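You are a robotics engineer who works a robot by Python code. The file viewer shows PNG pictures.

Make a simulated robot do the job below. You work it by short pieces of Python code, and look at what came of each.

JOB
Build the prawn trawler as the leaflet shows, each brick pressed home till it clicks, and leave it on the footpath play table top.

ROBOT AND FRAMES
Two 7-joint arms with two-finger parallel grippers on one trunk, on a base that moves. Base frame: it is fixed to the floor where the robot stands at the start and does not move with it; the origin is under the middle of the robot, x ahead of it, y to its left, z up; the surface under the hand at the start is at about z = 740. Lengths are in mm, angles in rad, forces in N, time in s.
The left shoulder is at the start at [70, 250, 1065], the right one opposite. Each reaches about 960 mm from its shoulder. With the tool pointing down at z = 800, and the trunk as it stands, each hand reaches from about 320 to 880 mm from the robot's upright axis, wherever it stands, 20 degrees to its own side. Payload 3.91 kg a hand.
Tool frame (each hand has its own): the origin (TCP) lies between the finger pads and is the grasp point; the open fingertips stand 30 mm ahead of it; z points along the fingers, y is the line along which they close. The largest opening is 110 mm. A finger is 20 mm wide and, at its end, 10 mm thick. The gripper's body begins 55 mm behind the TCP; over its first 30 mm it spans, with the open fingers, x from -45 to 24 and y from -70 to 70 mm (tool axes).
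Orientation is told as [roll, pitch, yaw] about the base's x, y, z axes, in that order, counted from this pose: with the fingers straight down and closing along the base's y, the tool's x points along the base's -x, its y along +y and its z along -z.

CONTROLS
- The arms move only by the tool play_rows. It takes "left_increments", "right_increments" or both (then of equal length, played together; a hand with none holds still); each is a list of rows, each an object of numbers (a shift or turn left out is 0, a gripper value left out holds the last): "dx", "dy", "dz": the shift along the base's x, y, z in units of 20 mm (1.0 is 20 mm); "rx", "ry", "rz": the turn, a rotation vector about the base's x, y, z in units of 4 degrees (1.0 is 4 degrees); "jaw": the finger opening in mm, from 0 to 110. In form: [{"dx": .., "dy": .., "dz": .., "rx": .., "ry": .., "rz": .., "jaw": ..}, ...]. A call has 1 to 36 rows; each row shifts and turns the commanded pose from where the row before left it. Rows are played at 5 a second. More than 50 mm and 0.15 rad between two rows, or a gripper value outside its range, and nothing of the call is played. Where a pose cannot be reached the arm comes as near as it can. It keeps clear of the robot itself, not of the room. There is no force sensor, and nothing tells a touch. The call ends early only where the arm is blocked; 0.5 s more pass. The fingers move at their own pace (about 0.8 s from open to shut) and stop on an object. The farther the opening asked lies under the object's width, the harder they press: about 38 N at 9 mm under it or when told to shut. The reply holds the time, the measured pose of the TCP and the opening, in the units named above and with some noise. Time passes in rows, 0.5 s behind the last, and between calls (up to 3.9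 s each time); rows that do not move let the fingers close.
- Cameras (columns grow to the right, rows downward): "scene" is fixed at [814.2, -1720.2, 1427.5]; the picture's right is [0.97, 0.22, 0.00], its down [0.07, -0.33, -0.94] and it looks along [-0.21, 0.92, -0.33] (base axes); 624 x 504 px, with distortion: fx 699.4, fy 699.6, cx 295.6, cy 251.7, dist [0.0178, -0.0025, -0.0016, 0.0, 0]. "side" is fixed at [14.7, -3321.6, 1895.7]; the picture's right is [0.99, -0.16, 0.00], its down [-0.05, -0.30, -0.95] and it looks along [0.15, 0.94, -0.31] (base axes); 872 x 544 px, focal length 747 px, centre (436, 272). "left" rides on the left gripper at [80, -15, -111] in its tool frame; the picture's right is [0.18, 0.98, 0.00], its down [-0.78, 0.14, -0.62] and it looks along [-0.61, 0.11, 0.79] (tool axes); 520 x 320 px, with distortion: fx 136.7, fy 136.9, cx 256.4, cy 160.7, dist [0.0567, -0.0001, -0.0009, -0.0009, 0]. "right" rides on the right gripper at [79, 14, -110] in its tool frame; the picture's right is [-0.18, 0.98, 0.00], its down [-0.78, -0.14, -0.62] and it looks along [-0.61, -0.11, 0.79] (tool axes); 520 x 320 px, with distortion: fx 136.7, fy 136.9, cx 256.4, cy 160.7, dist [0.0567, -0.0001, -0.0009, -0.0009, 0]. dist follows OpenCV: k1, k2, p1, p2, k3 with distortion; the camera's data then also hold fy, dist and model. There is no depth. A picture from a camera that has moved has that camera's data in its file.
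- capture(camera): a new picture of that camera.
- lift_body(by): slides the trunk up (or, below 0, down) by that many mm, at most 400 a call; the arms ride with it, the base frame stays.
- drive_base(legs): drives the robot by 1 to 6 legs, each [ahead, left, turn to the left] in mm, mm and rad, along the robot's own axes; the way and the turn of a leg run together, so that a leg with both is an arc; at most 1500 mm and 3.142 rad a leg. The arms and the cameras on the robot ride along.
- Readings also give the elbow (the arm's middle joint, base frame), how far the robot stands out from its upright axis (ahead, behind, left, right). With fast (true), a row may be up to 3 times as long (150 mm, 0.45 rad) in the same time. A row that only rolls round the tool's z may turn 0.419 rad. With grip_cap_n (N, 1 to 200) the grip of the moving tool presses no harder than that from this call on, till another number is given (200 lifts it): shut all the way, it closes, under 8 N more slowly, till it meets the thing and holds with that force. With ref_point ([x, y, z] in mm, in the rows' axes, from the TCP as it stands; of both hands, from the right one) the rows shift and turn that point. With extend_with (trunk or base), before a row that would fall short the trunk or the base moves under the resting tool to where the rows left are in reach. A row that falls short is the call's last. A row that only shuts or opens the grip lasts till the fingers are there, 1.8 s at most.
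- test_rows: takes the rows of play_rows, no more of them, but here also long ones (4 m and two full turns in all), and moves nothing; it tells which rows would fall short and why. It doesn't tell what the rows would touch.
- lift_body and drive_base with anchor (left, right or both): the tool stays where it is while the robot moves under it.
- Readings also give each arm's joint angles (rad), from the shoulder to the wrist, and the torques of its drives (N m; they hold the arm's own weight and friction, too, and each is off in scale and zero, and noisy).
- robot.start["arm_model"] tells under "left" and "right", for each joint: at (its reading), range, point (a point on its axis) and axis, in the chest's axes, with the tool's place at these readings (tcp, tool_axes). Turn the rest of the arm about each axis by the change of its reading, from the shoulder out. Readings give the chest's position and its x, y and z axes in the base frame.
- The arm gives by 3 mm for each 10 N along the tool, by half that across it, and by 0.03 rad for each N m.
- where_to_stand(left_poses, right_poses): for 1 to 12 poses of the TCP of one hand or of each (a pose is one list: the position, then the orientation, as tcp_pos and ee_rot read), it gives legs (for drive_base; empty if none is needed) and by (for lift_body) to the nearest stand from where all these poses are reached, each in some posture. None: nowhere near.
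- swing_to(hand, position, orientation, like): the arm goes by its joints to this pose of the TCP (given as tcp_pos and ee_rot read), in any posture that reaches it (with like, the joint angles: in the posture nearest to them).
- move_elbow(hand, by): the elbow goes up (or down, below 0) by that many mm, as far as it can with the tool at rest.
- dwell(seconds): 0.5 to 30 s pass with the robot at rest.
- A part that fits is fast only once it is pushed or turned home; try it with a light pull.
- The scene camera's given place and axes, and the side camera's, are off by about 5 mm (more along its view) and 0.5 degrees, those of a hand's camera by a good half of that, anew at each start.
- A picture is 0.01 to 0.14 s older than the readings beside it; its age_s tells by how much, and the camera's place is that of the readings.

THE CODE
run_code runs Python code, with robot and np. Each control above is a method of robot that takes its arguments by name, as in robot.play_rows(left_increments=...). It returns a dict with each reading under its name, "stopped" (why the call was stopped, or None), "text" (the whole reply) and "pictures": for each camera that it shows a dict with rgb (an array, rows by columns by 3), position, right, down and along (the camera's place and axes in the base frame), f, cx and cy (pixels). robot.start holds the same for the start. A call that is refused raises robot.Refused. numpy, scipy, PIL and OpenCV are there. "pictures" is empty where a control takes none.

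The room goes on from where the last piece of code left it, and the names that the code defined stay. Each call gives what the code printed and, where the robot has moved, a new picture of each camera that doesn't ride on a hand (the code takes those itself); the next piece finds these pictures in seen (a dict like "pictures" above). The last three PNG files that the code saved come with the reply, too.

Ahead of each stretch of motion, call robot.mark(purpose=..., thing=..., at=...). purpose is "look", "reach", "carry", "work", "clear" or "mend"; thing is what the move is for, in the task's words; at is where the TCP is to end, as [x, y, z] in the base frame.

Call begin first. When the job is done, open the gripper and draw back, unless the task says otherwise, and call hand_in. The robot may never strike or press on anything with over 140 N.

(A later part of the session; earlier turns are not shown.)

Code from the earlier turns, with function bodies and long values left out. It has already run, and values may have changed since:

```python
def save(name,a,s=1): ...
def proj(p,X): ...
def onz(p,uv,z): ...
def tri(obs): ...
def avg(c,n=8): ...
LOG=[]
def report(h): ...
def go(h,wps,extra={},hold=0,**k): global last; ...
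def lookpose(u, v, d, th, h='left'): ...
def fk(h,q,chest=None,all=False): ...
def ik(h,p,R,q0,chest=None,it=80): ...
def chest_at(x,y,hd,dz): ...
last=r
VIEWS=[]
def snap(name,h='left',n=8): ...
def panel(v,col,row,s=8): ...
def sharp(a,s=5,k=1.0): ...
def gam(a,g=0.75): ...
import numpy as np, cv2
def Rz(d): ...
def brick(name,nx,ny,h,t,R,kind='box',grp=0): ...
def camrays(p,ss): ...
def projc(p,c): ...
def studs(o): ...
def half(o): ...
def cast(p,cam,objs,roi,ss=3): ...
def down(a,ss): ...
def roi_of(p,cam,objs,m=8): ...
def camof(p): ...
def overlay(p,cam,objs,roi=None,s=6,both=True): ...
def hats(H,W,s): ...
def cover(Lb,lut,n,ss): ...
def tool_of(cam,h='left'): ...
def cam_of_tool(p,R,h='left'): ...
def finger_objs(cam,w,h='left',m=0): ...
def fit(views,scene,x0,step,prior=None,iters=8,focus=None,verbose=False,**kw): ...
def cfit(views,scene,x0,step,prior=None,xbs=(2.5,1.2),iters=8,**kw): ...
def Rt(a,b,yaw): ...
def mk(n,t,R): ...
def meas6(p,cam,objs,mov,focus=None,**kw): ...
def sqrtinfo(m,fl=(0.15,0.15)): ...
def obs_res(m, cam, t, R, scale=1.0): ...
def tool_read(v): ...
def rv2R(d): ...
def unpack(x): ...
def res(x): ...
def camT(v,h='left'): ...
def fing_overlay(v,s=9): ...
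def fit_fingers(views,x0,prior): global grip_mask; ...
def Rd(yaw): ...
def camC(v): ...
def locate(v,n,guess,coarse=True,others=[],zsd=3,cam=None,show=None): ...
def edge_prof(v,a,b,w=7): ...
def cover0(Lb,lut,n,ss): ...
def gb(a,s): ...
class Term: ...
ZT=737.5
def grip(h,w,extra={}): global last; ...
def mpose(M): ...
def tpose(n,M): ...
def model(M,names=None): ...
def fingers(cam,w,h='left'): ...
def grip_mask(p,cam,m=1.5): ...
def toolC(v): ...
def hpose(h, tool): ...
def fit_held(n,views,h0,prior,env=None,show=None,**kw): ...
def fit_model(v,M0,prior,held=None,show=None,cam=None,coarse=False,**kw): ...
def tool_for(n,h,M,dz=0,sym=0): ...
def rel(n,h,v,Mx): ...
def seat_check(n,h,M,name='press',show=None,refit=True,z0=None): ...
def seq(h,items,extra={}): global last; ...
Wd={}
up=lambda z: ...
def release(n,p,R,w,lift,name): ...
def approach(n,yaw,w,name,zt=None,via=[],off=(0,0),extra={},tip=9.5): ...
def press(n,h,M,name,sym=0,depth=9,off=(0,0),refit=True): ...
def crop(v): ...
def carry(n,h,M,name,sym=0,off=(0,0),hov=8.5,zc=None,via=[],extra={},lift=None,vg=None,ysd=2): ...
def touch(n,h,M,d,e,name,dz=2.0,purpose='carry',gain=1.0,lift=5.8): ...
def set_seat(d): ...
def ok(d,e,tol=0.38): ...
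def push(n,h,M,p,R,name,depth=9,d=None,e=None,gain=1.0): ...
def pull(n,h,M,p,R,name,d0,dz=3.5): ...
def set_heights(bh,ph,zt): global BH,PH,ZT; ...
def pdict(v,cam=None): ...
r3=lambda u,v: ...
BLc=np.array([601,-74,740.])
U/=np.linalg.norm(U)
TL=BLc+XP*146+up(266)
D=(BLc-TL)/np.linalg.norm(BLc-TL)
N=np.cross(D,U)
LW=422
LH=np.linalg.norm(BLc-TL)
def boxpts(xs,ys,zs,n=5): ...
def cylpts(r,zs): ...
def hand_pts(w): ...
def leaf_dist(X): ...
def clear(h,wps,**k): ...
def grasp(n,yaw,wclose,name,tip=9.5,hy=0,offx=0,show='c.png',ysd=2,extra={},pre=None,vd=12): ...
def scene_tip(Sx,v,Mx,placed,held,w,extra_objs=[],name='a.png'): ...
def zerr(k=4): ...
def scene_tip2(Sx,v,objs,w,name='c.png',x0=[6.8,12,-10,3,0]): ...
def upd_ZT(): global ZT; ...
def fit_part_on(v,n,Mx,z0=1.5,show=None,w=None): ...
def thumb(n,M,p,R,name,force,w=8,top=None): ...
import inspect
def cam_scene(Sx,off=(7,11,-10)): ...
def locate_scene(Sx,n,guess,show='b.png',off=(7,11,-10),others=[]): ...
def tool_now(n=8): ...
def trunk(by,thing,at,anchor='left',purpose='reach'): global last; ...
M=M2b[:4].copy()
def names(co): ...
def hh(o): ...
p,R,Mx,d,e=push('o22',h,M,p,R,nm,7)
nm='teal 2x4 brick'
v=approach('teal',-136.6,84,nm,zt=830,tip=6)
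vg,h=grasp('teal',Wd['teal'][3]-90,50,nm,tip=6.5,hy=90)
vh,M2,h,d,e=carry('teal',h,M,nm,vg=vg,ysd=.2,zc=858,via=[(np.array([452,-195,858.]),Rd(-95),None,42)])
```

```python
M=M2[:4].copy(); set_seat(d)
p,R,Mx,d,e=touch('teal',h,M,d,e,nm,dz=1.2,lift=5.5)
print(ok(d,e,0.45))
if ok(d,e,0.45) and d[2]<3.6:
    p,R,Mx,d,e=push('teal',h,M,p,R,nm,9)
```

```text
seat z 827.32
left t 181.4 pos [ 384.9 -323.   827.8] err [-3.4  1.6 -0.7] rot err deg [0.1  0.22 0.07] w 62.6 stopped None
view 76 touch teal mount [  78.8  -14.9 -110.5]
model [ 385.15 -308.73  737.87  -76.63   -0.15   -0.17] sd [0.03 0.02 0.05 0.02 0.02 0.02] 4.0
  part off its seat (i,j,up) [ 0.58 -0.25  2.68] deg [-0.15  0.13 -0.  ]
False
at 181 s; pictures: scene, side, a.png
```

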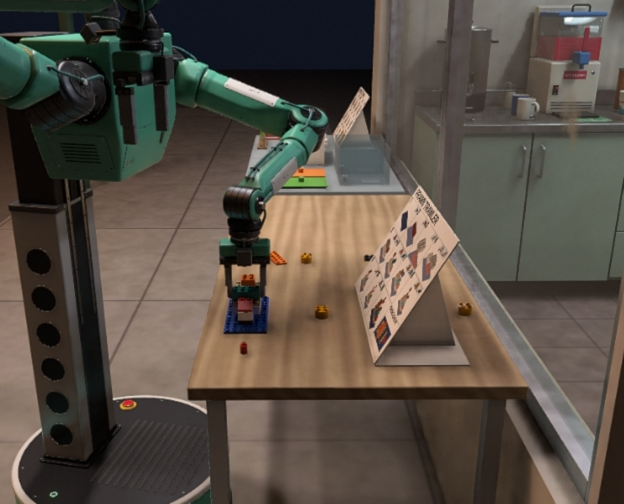

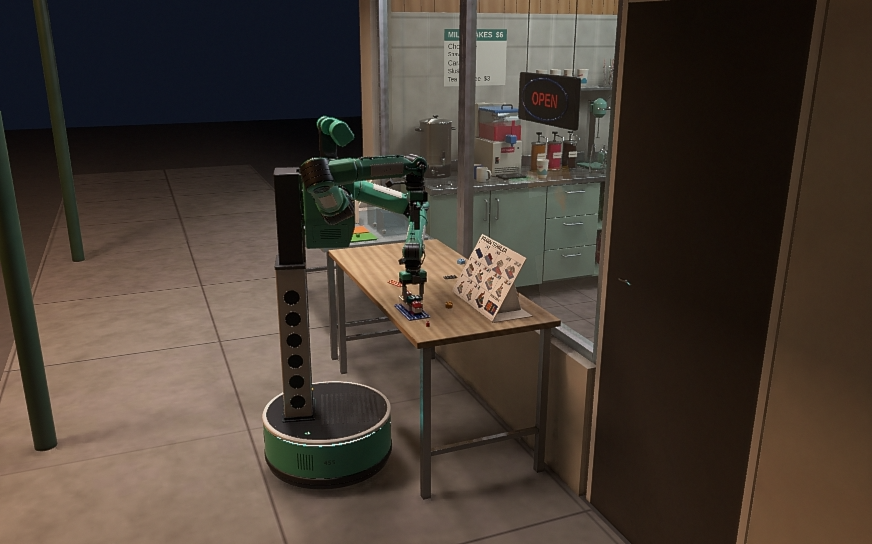

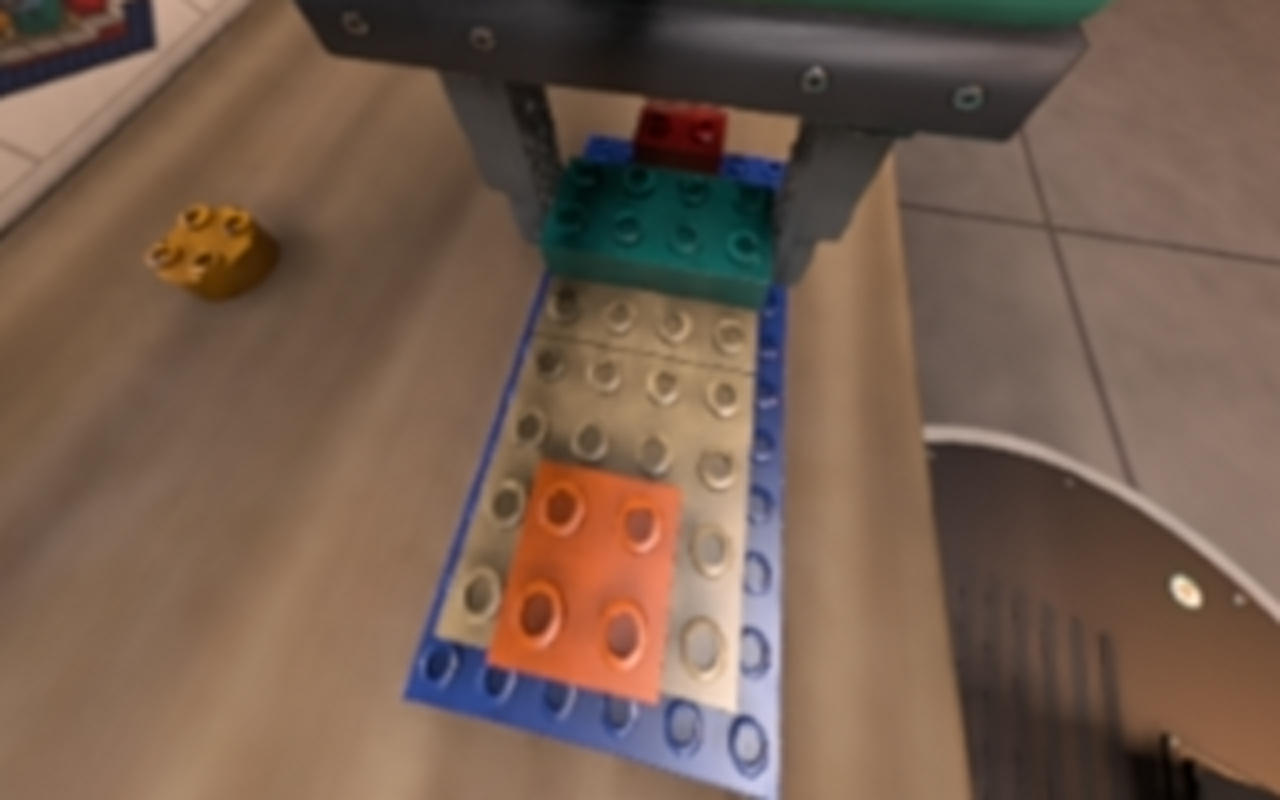

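```python
p,R,Mx,d,e=push('teal',h,M,p,R,nm,9)
if d[2]<0.8:
    good,pz=pull('teal',h,M,p,R,nm,d)
```

```text
left t 182.4 pos [ 385.5 -324.1  823.9] err [-2.8  0.5  5.6] rot err deg [0.13 0.11 0.07] w 62.6 stopped None
view 77 press teal mount [  81.5  -15.6 -111.1]
model [ 384.99 -308.79  731.27  -76.72   -0.22   -0.01] sd [0.03 0.02 0.05 0.02 0.02 0.02] 4.2
  part off its seat (i,j,up) [ 0.57 -0.21 -0.93] deg [0.02 0.17 0.08]
  force about 27 N [16.03, -2.6, 7.3, 0.69, 0.07, 0.43, -0.02]
left t 183.4 pos [ 386.2 -323.1  826.6] err [-2.1  1.5 -3.3] rot err deg [0.05 0.2  0.02] w 62.6 stopped None
view 78 pull teal mount [  79.7  -16.4 -110.6]
model [ 384.97 -308.78  742.83  -76.72   -0.21    0.  ] sd [0.03 0.02 0.05 0.02 0.02 0.02] 4.0
  part off its seat (i,j,up) [ 0.57 -0.21 -0.92] deg [0.04 0.16 0.09]
  model lifted by 3.5 HOLDS
at 183 s; pictures: scene, side, a.png, b.png
```

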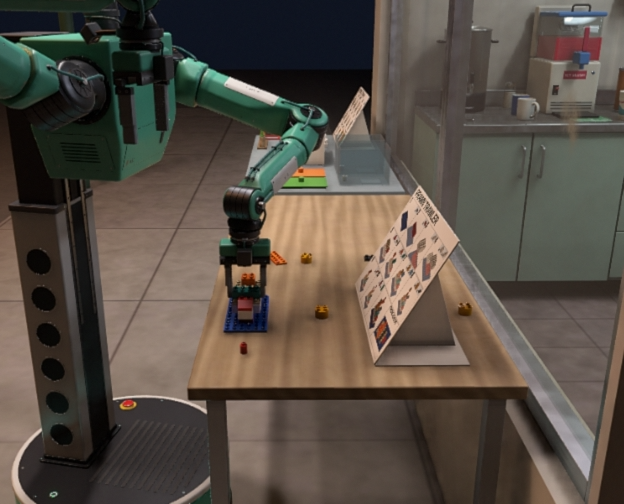

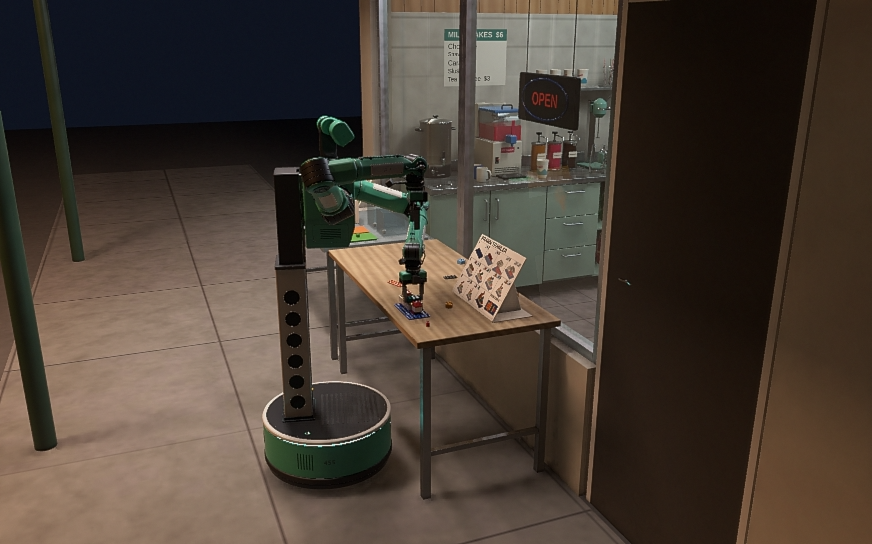

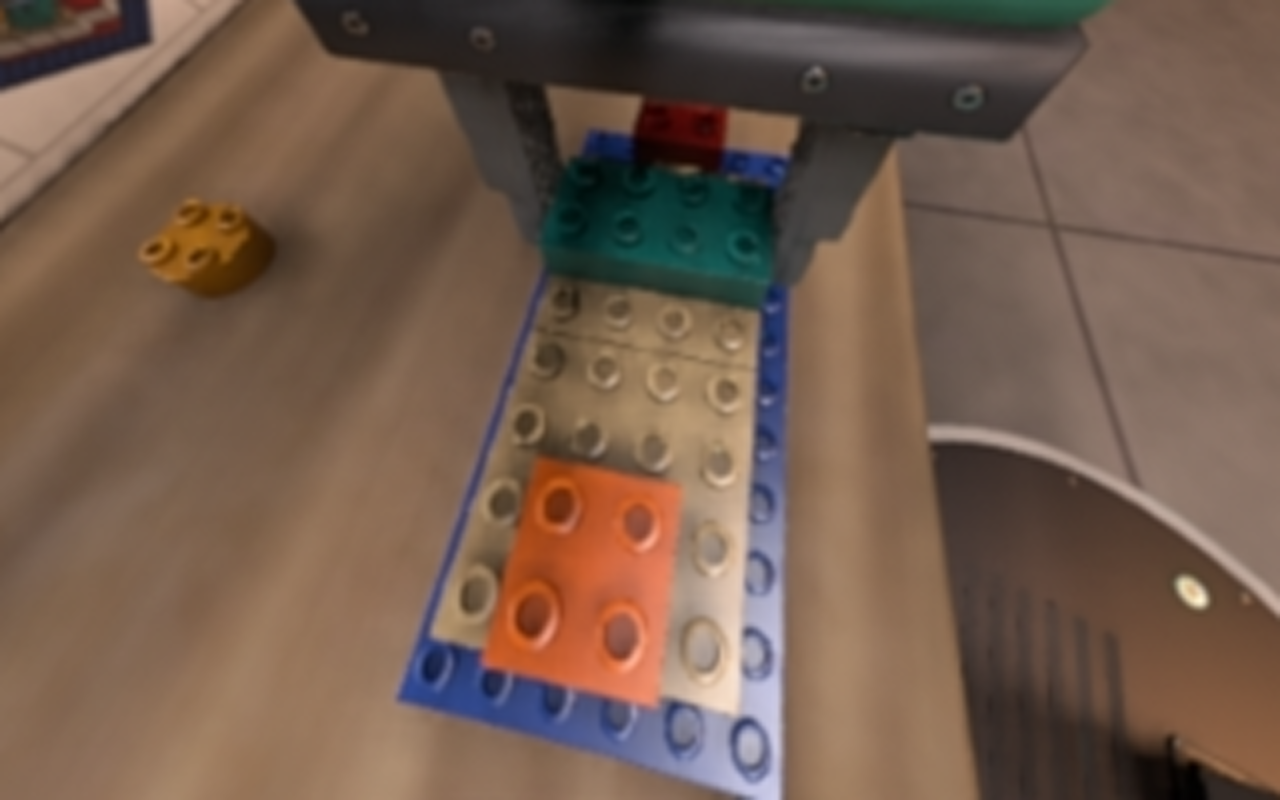

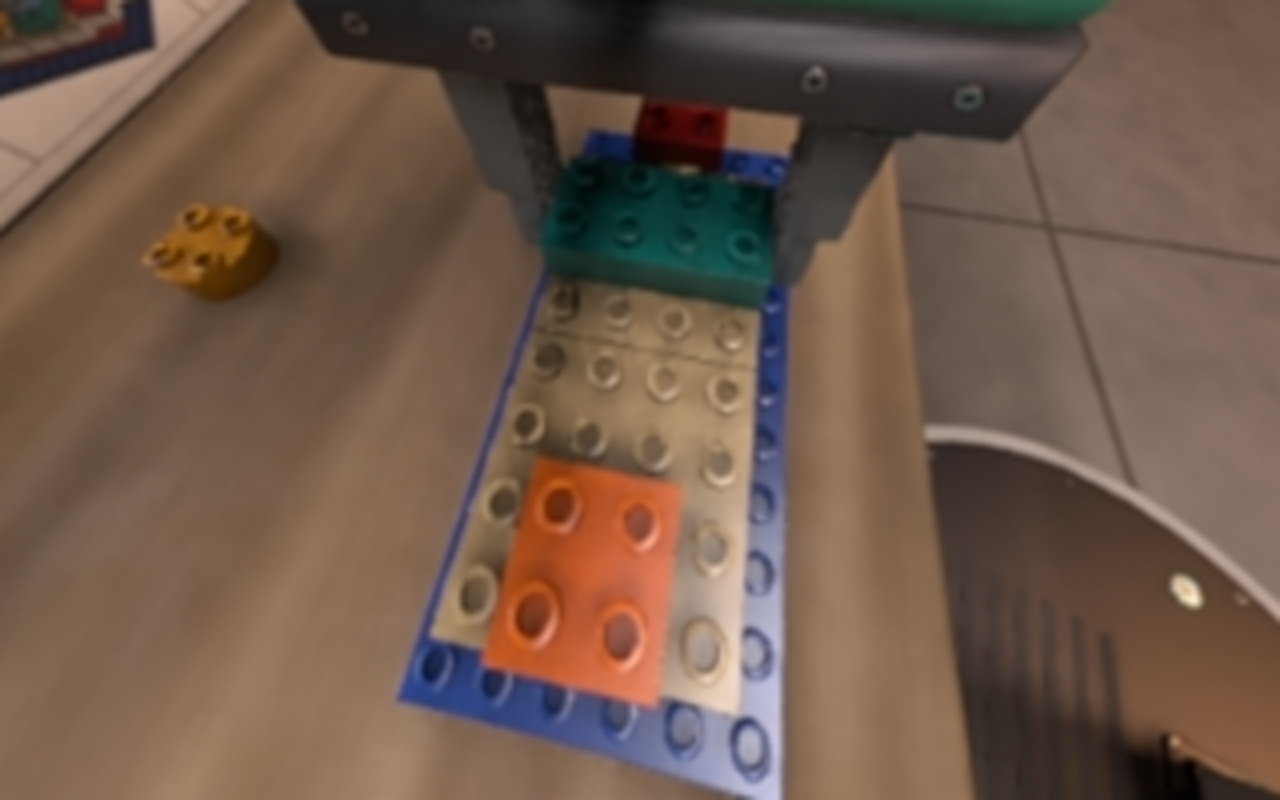

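```python
release('teal',pz,R,78,34,nm)
S10=avg('scene',16); D10=avg('side',16)
save('a.png',S10['rgb'][170:420,330:600],5)
save('b.png',D10['rgb'][220:380,420:600],7)
save('c.png',VIEWS[43]['rgb'][::-1,::-1],3)
```

```text
left t 185.1 pos [ 385.9 -322.6  857.3] err [-2.4  2.  -3.1] rot err deg [0.05 0.2  0.02] w 77.9 stopped None
at 185 s; pictures: scene, side, a.png, b.png, c.png
```

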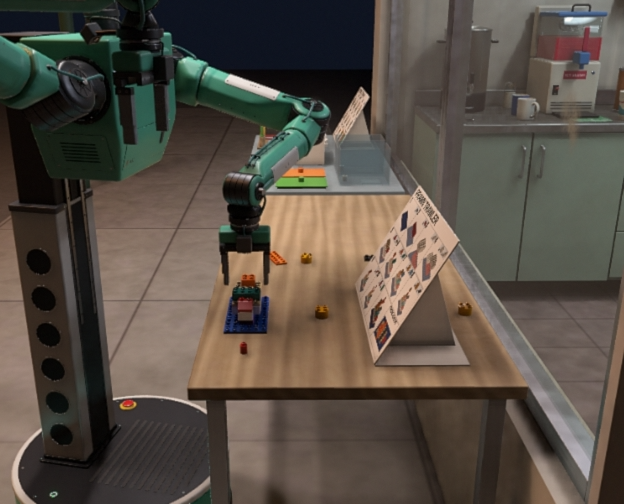

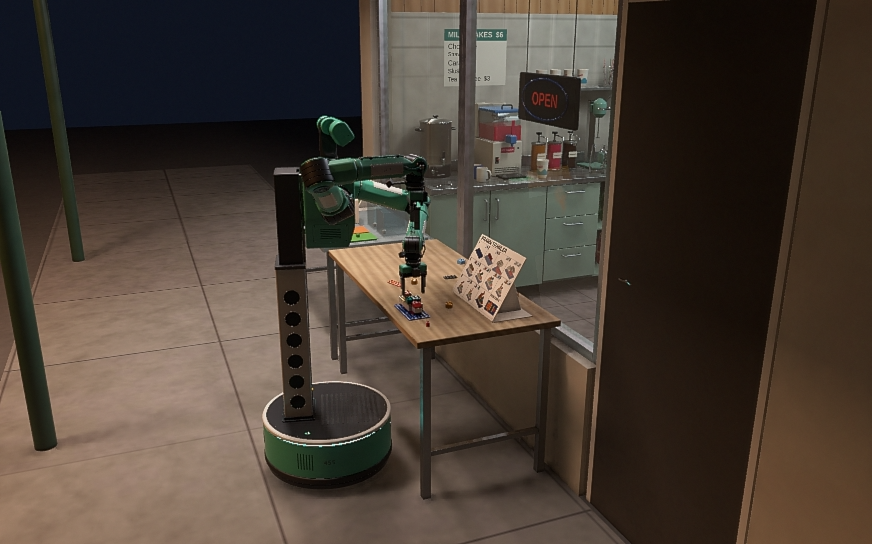

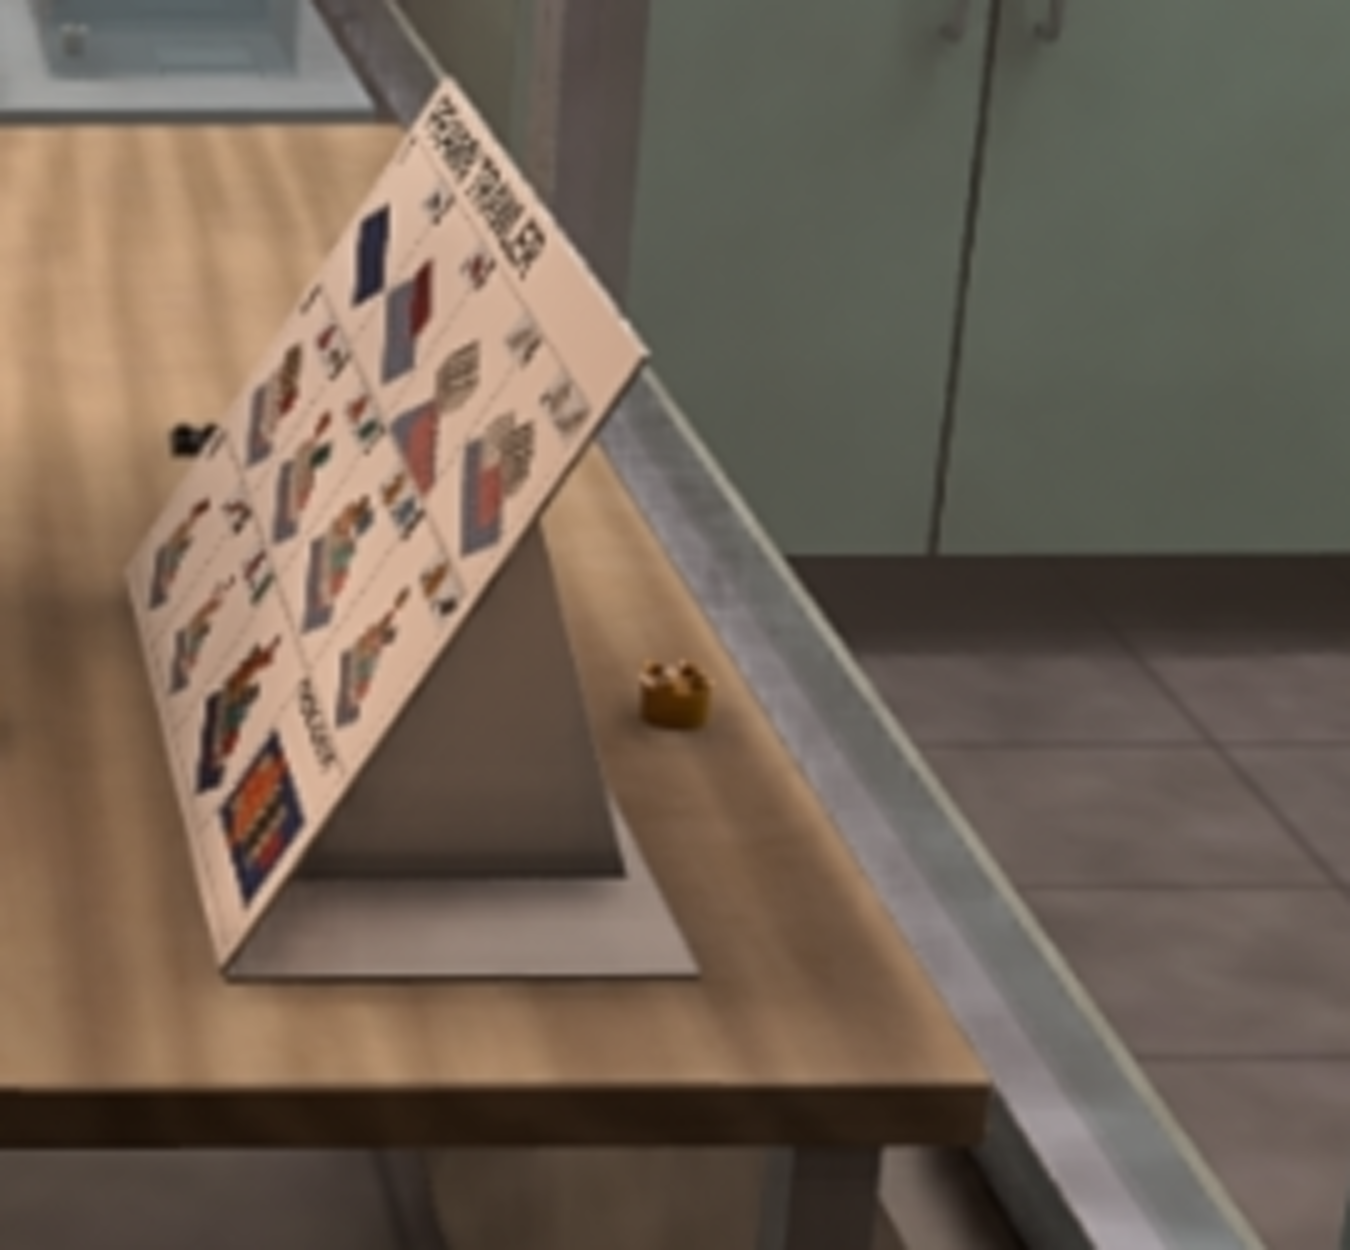

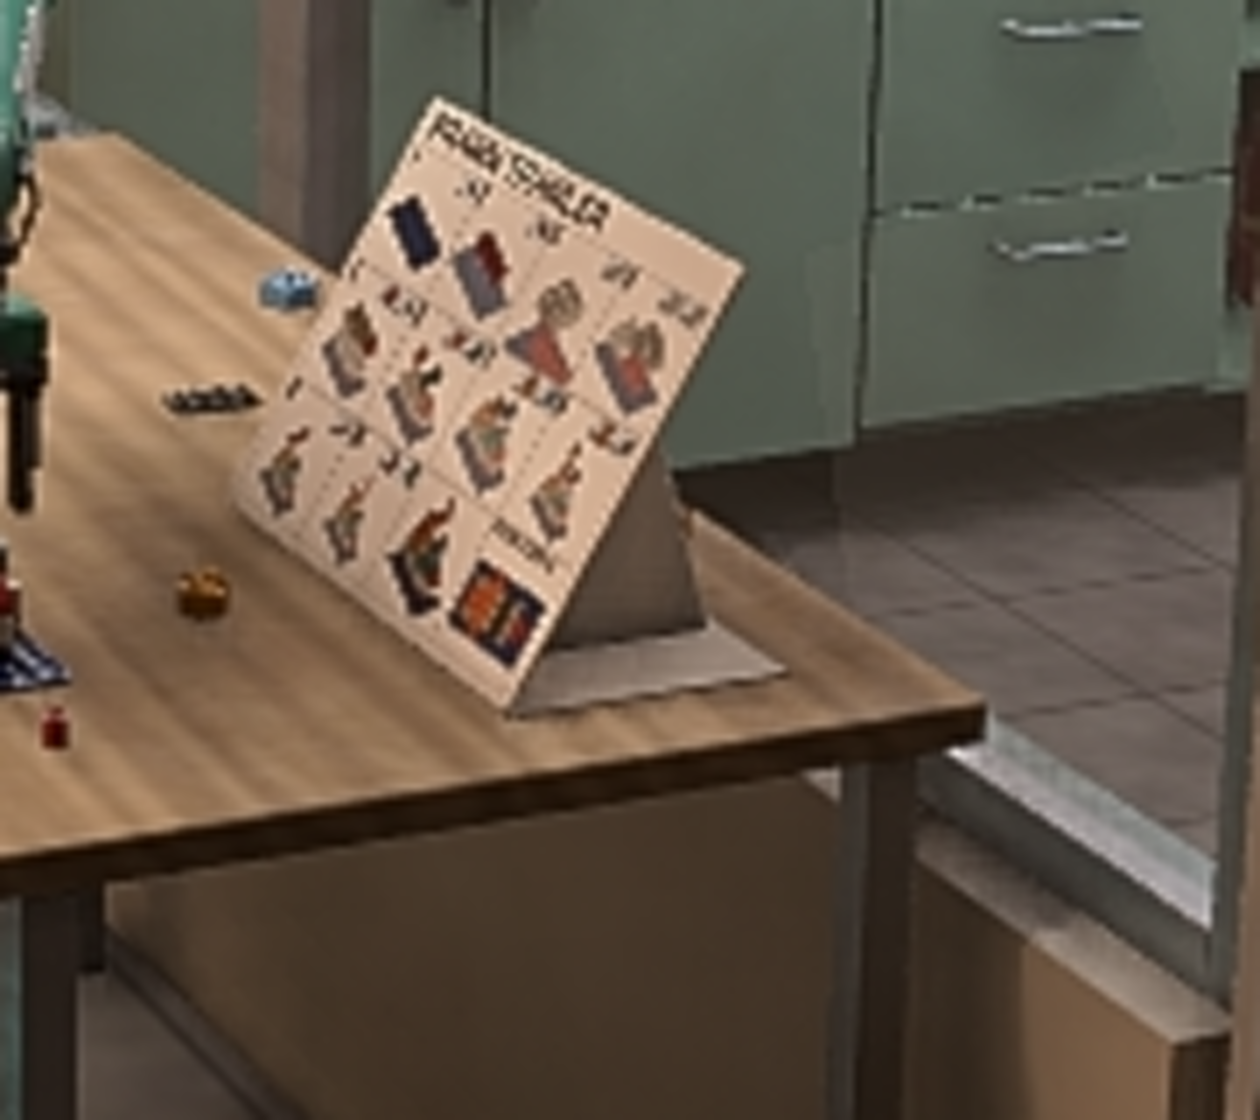

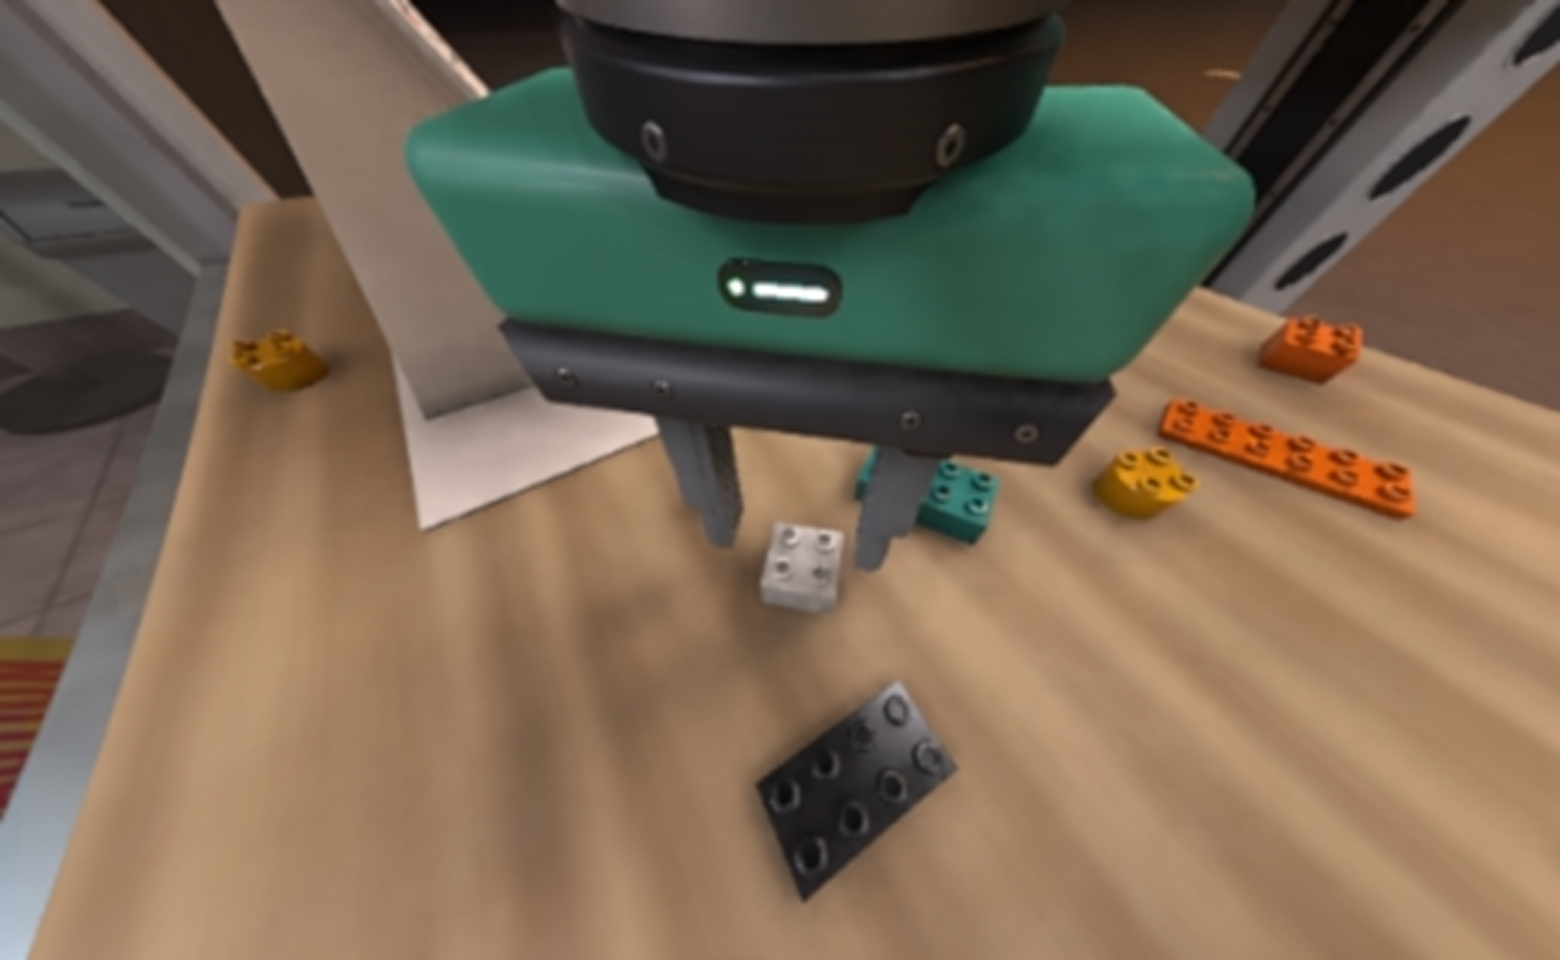

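```python
save('a.png',S10['rgb'][354:504,460:624],8)
save('b.png',D10['rgb'][300:400,520:640],10)
save('c.png',D10['rgb'][230:520,240:620],3)
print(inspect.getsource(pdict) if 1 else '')
print(TL,U,D,N,LW,LH,BLc)
```

```text
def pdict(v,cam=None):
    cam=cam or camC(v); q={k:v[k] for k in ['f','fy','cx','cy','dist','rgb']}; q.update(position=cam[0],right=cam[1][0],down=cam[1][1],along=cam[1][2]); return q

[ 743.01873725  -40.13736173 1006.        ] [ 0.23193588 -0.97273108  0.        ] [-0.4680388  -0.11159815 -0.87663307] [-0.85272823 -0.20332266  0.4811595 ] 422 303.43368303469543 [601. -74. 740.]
at 185 s; pictures: a.png, b.png, c.png
```

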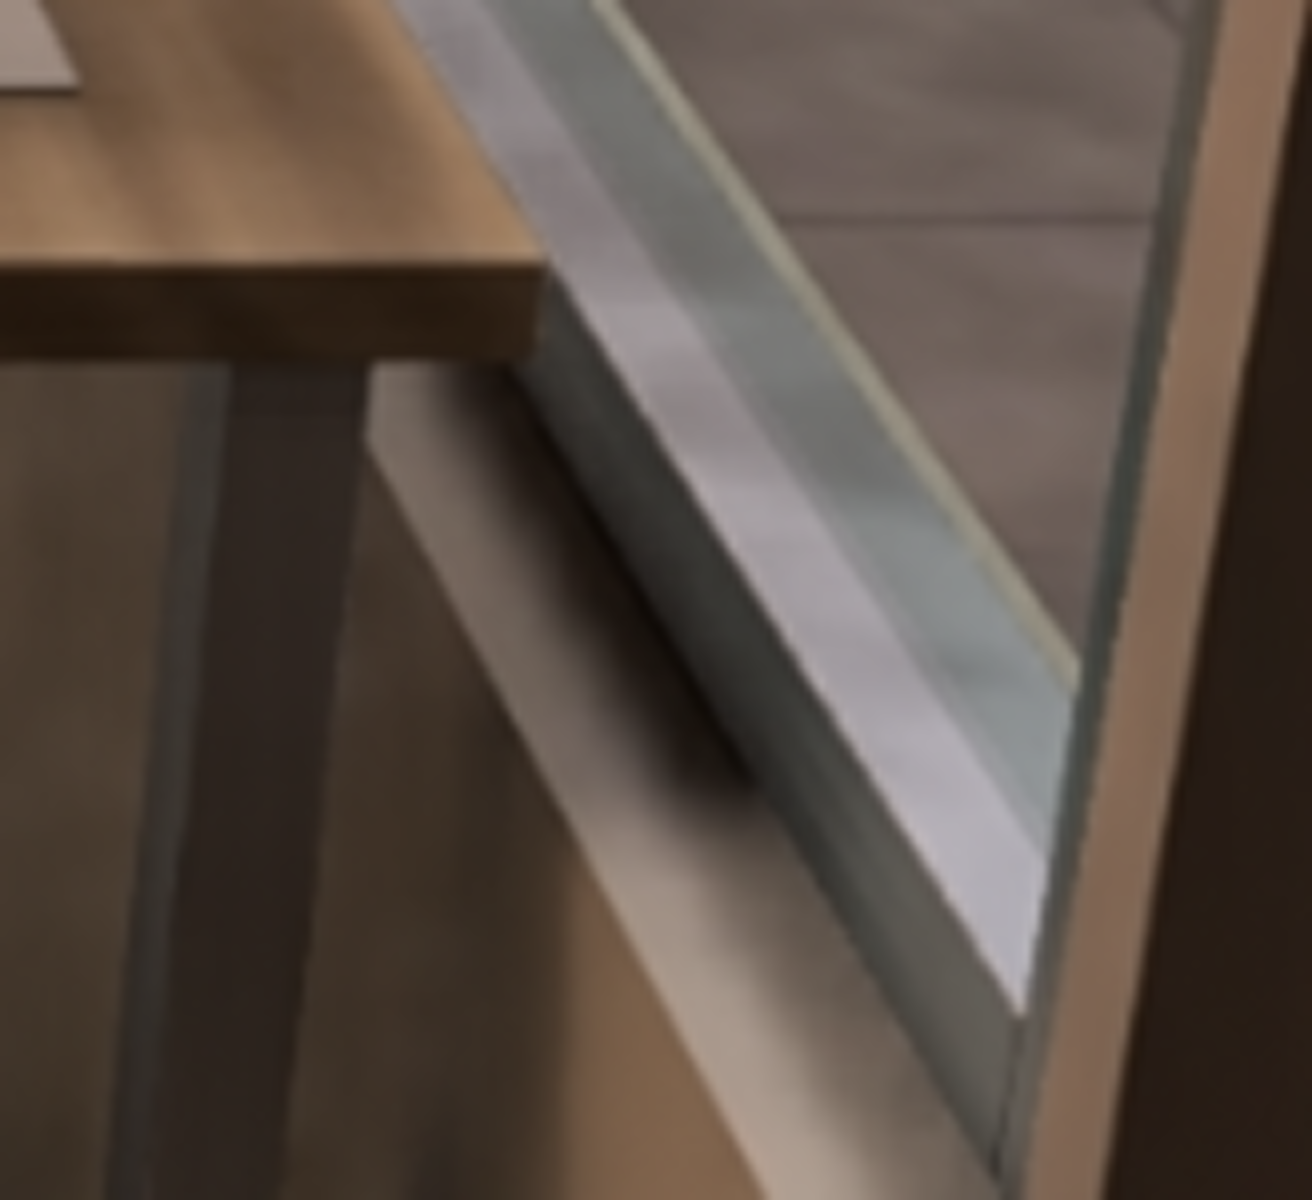

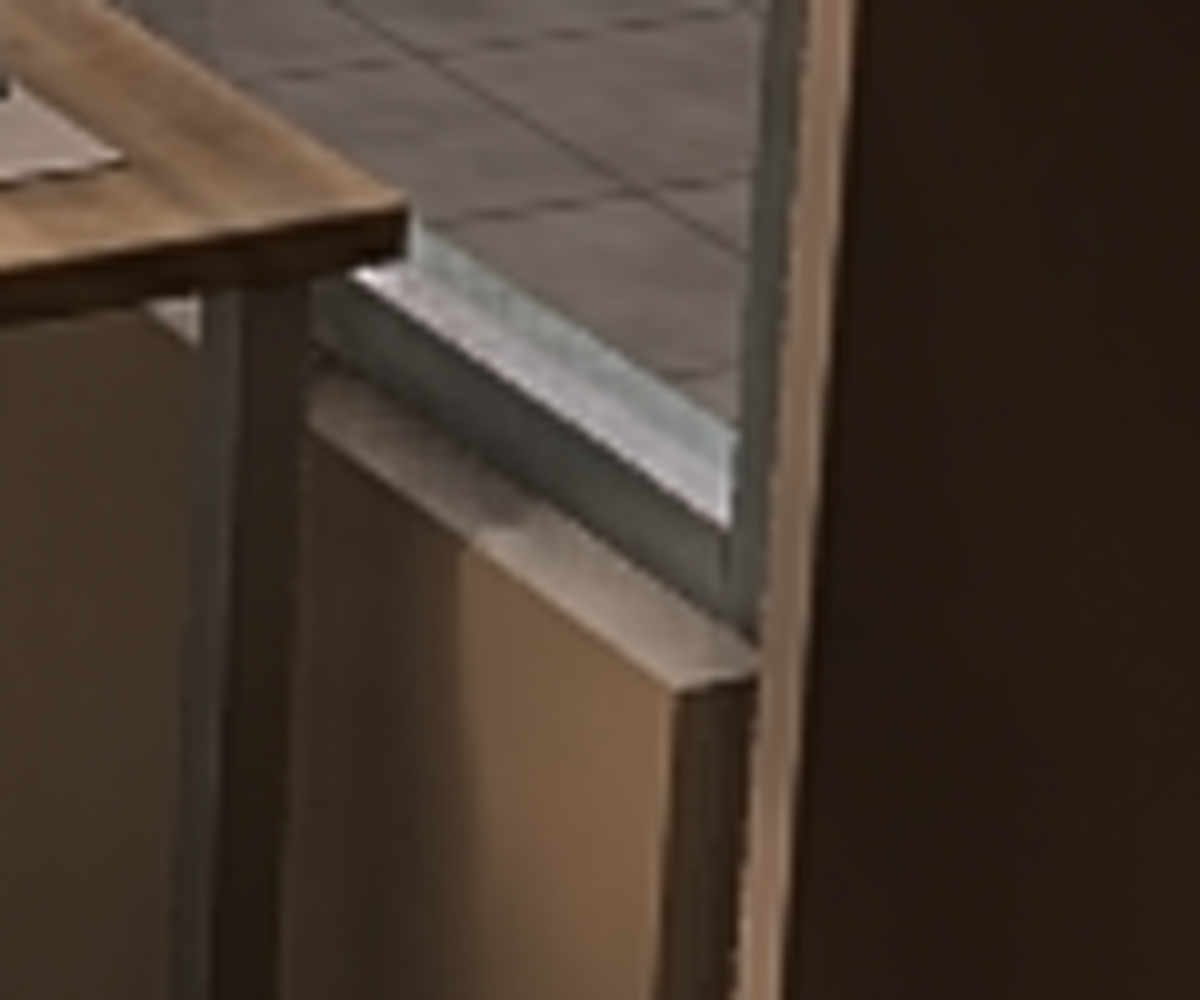

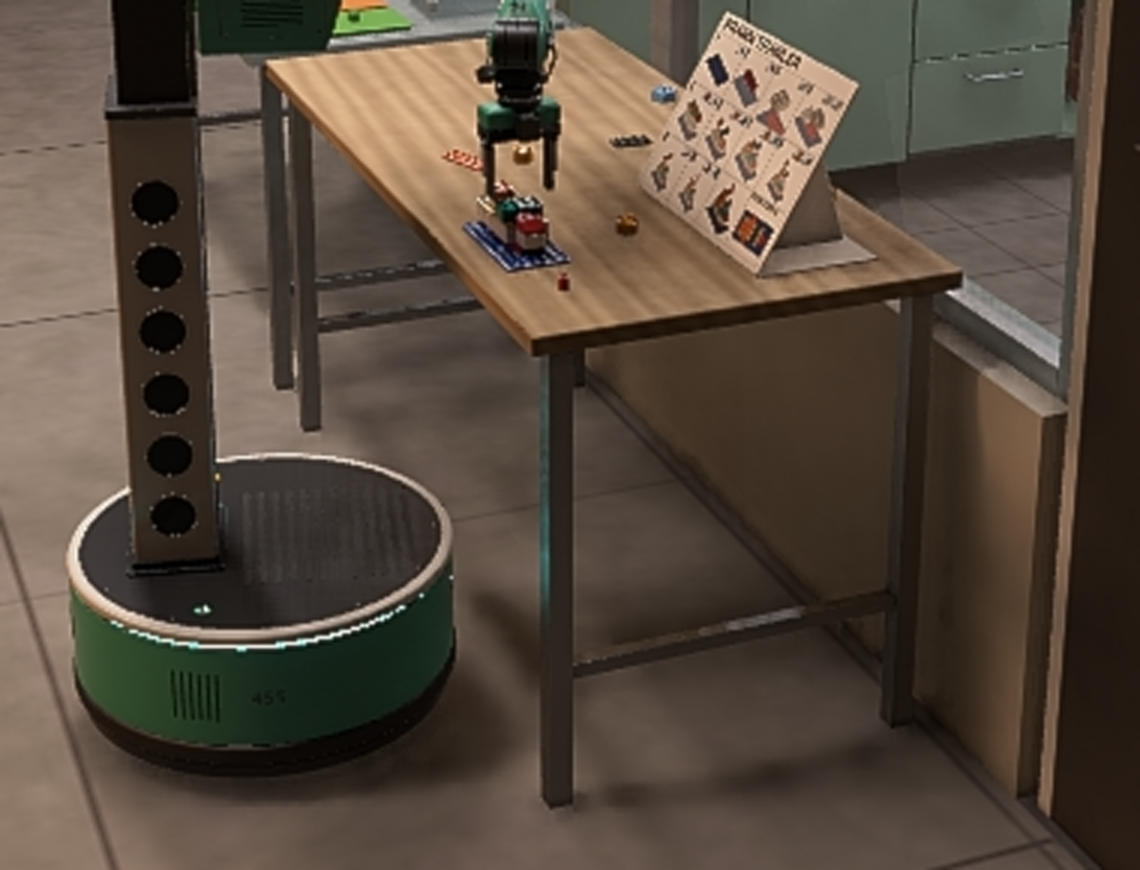

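```python
XP=np.array([-U[1],U[0],0.]); XP*=np.sign(XP[0])
def tc(X): X=np.atleast_2d(X); return np.c_[(X-BLc)@XP,(X-BLc)@U,X[:,2]].round(0)
def ct(a,b,z): return np.r_[(BLc+a*XP+b*U)[:2],z]
Sc=dict(S10); Sc['position']=cam_scene(S10)[0]
pts={'table back right':((460+545/8-.5,354+264/8-.5),(520+408/10-.5,300+203/10-.5)),
'table front right':((188,387.5),(240+532/3-.5,230+340/3-.5)),
'sill front top at end':((460+1022/8-.5,354+1020/8-.5),(520+728/10-.5,300+528/10-.5)),
'sill front bottom':((460+998/8-.5,354+1180/8-.5),(520+724/10-.5,300+618/10-.5)),
'leaf TL':((330+447/5-.5,170+77/5-.5),(420+437/7-.5,220+95/7-.5)),
'leaf TR':((330+647/5-.5,170+355/5-.5),(420+745/7-.5,220+265/7-.5)),
'leaf BR':((330+226/5-.5,170+977/5-.5),(420+510/7-.5,220+715/7-.5)),
'base back R':((330+698/5-.5,170+973/5-.5),(420+785/7-.5,220+670/7-.5)),
'support back R':((330+625/5-.5,170+875/5-.5),(420+708/7-.5,220+628/7-.5))}
for k,(a,b) in pts.items():
    X,r_=tri([(Sc,np.array(a)),(D10,np.array(b))]); print(k,X.round(),tc(X),r_)
    
for k,uv in {'TBR':pts['table back right'][0],'TFR':pts['table front right'][0],'BR':pts['leaf BR'][0],'baseR':pts['base back R'][0],'supR':pts['support back R'][0],'TFL':(239,195),'leafBL':(330+126/5,170+575/5)}.items(): print(k,tc(onz(Sc,[uv],739)))
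print('legs',tc(onz(D10,[[240+557/3,230+803/3],[240+312/3,230+428/3],[240+898/3,230+724/3]],0)))
xs,_=locate_scene(S10,'yC',[870,-180,0]); xs2,_=locate_scene(S10,'yC',[870,-180,40],show=None); print(tc(np.r_[xs[:2],739]))
v=VIEWS[43]; f43=lambda a,b:[519-(a-1)/3,319-(b-1)/3]
print('v43 base corner',tc(onz(v,[f43(422,530),f43(427,419),f43(655,433)],737)),'yC',tc(onz(v,[f43(268,352)],757)),'table edge',tc(onz(v,[f43(238,208),f43(200,420),f43(30,950)],736.5)))
print('robot',tc([[0,-250,0],[70,0,1255]]))
```

```text
table back right [ 994. -494.  732.] [[285. 499. 732.]] [array([0.6, 1.2]), array([-0.3, -0.5])]
table front right [ 364. -637.  730.] [[-361.  493.  730.]] [array([0.2, 1. ]), array([-0.2, -0.4])]
sill front top at end [1095. -622.  631.] [[353. 647. 631.]] [array([1.1, 1.1]), array([-0.5, -0.4])]
sill front bottom [1094. -626.  593.] [[351. 652. 593.]] [array([1.1, 1.1]), array([-0.5, -0.3])]
leaf TL [ 747.  -60. 1007.] [[ 145.   20. 1007.]] [array([-0.1,  0.6]), array([ 0. , -0.3])]
leaf TR [ 845. -459. 1004.] [[ 148.  431. 1004.]] [array([-0. ,  0.6]), array([-0. , -0.2])]
leaf BR [ 702. -487.  739.] [[  2. 425. 739.]] [array([0.3, 1. ]), array([-0.2, -0.5])]
base back R [ 886. -438.  737.] [[193. 420. 737.]] [array([0.3, 0.9]), array([-0.2, -0.4])]
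support back R [ 856. -366.  741.] [[180. 344. 741.]] [array([0.4, 1.4]), array([-0.3, -0.6])]
TBR [[281. 507. 739.]]
TFR [[-360.  505.  739.]]
BR [[  2. 421. 739.]]
baseR [[192. 419. 739.]]
supR [[182. 333. 739.]]
TFL [[-358. -904.  739.]]
leafBL [[  1.  -2. 739.]]
legs [[-321.  478.    0.]
 [-309. -839.   -0.]
 [ 227.  489.    0.]]
yC [ 874.2 -188.3   11.8] sd [0.2 0.4 1. ] rms 5.2
yC [ 874.2 -188.5   12.6] sd [0.3 0.4 0.9] rms 5.2
[[239. 175. 739.]]
v43 base corner [[184.  -6. 737.]
 [174.  77. 737.]
 [ 67.  -4. 737.]] yC [[229. 152. 757.]] table edge [[275. 468. 736.]
 [271. 138. 736.]
 [272. -97. 736.]]
robot [[-625.   32.    0.]
 [-499. -195. 1255.]]
at 185 s; pictures: b.png
```

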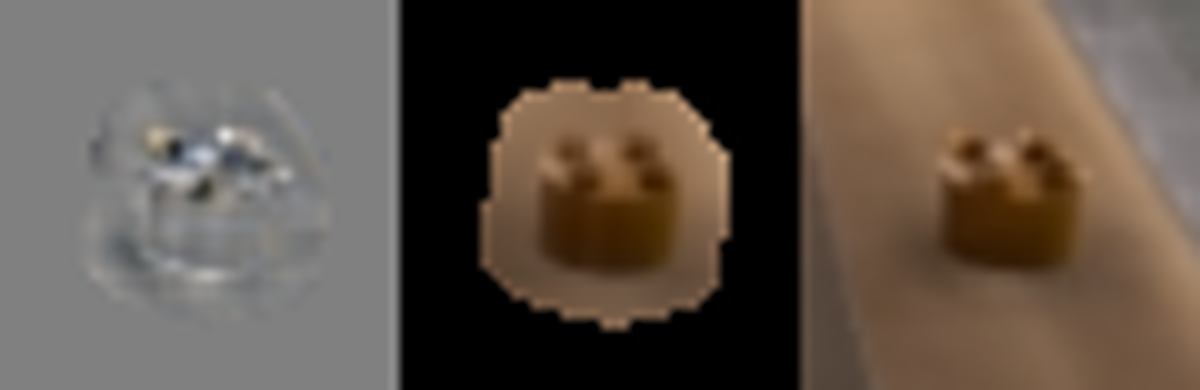

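```python
def arm_overlay(Sx,q,s=4,box=(140,360,30,300),radii=((.0,55),(.15,38),(.3,40),(.5,44),(.75,46),(1,58))):
    Sq=dict(Sx); Sq['position']=cam_scene(Sx)[0]
    pp,RR,pts,axs=fk('left',q,None,True)
    im=cv2.resize(np.clip(Sx['rgb'][box[2]:box[3],box[0]:box[1]].astype(float)*1.5,0,255).astype(np.uint8),None,fx=s,fy=s,interpolation=cv2.INTER_CUBIC)
    W,El,Sh=pts[5],pts[3],pts[1]
    for t,r_ in radii:
        X=W+(El-W)*t; uv=proj(Sq,X[None])[0]; dist=(X-Sq['position'])@np.array(Sq['along'])
        cv2.circle(im,(int((uv[0]+.5-box[0])*s),int((uv[1]+.5-box[2])*s)),int(r_*700/dist*s),(255,255,0),1)
    for X in list(pts)+[pp]:
        uv=proj(Sq,X[None])[0]; cv2.circle(im,(int((uv[0]+.5-box[0])*s),int((uv[1]+.5-box[2])*s)),3,(255,0,0),-1)
    return im,pts,pp
q=np.array(last['left_joint angles'])
im,pts,pp=arm_overlay(S10,q); save('a.png',im,1); print(pts.round(),pp.round(),last['left_elbow'],last['left_tcp_pos'])
for hnd,c_,st in LOG[-60::3]:
    if hnd=='left': print(np.round(c_[0]),st['left_joint angles'],st['left_elbow'],round(st['chest position'][2]))
```

```text
[[  70.  -74. 1255.]
 [  70.    1. 1255.]
 [ 185.   16. 1222.]
 [ 452.   30. 1137.]
 [ 443.  -85. 1103.]
 [ 384. -323. 1047.]
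 [ 384. -323.  992.]] [ 385. -323.  857.] [449.2, 28.7, 1134.5] [385.9, -322.6, 857.3]
[ 368. -251.  794.] [1.709, 0.262, -1.932, 2.169, 1.492, -1.227, 0.571] [457.0, 86.4, 1113.7] 1068
[591. 334. 774.] [1.728, 1.178, -2.077, 1.353, 1.719, -1.225, 0.394] [239.4, 362.1, 1080.1] 1066
[ 382. -309.  802.] [1.7, 0.126, -1.892, 2.023, 1.552, -1.243, 0.546] [467.7, 32.7, 1110.7] 1066
[ 382. -309.  832.] [1.747, 0.136, -1.847, 2.032, 1.616, -1.271, 0.531] [466.2, 34.6, 1128.1] 1065
[ 390. -344.  809.] [1.702, 0.049, -1.873, 1.925, 1.593, -1.246, 0.525] [467.3, 3.0, 1111.3] 1067
[ 390. -342.  831.] [1.737, 0.059, -1.843, 1.939, 1.632, -1.267, 0.511] [465.5, 6.0, 1128.6] 1068
[ 397. -370.  808.] [1.709, -0.021, -1.876, 1.845, 1.621, -1.237, 0.49] [467.5, -27.1, 1115.2] 1068
[ 397. -367.  833.] [1.747, -0.005, -1.843, 1.861, 1.667, -1.264, 0.497] [461.3, -20.4, 1129.7] 1068
[ 542. -459.  774.] [1.567, -0.239, -1.878, 1.162, 1.688, -1.288, 0.377] [453.4, -112.2, 1060.9] 1070
[ 387. -325.  806.] [1.73, 0.087, -1.88, 1.983, 1.588, -1.237, 0.534] [467.1, 15.6, 1124.2] 1069
[ 387. -325.  848.] [1.784, 0.099, -1.838, 1.991, 1.665, -1.265, 0.513] [461.1, 21.5, 1143.5] 1067
[ 372. -262.  827.] [1.728, 0.253, -1.869, 2.157, 1.55, -1.269, 0.55] [460.4, 83.5, 1122.6] 1070
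[ 372. -263.  810.] [1.733, 0.244, -1.873, 2.149, 1.559, -1.267, 0.546] [459.2, 79.6, 1127.6] 1068
[672. 310. 778.] [1.662, 0.955, -2.039, 1.079, 1.813, -1.25, 1.625] [316.1, 318.1, 1077.7] 1064
[ 397. -367.  824.] [1.709, 0.003, -1.824, 1.862, 1.632, -1.288, 0.49] [464.1, -19.7, 1113.8] 1066
[262.  22. 808.] [1.154, 1.101, -2.175, 2.381, 0.649, -1.126, 0.501] [242.8, 352.1, 1168.2] 1259
[ 368. -247.  831.] [1.227, 0.312, -1.913, 2.005, 1.061, -1.328, 0.476] [428.8, 104.5, 1116.0] 1255
[ 370. -247.  823.] [1.227, 0.307, -1.922, 1.991, 1.061, -1.314, 0.478] [430.6, 103.0, 1117.5] 1258
[545.  35. 776.] [1.37, 0.777, -2.094, 1.634, 1.346, -0.925, -1.395] [359.9, 268.6, 1185.8] 1258
[ 388. -325.  818.] [1.241, 0.108, -1.911, 1.791, 1.15, -1.299, 0.469] [444.0, 23.6, 1120.4] 1258
at 185 s; pictures: a.png
```

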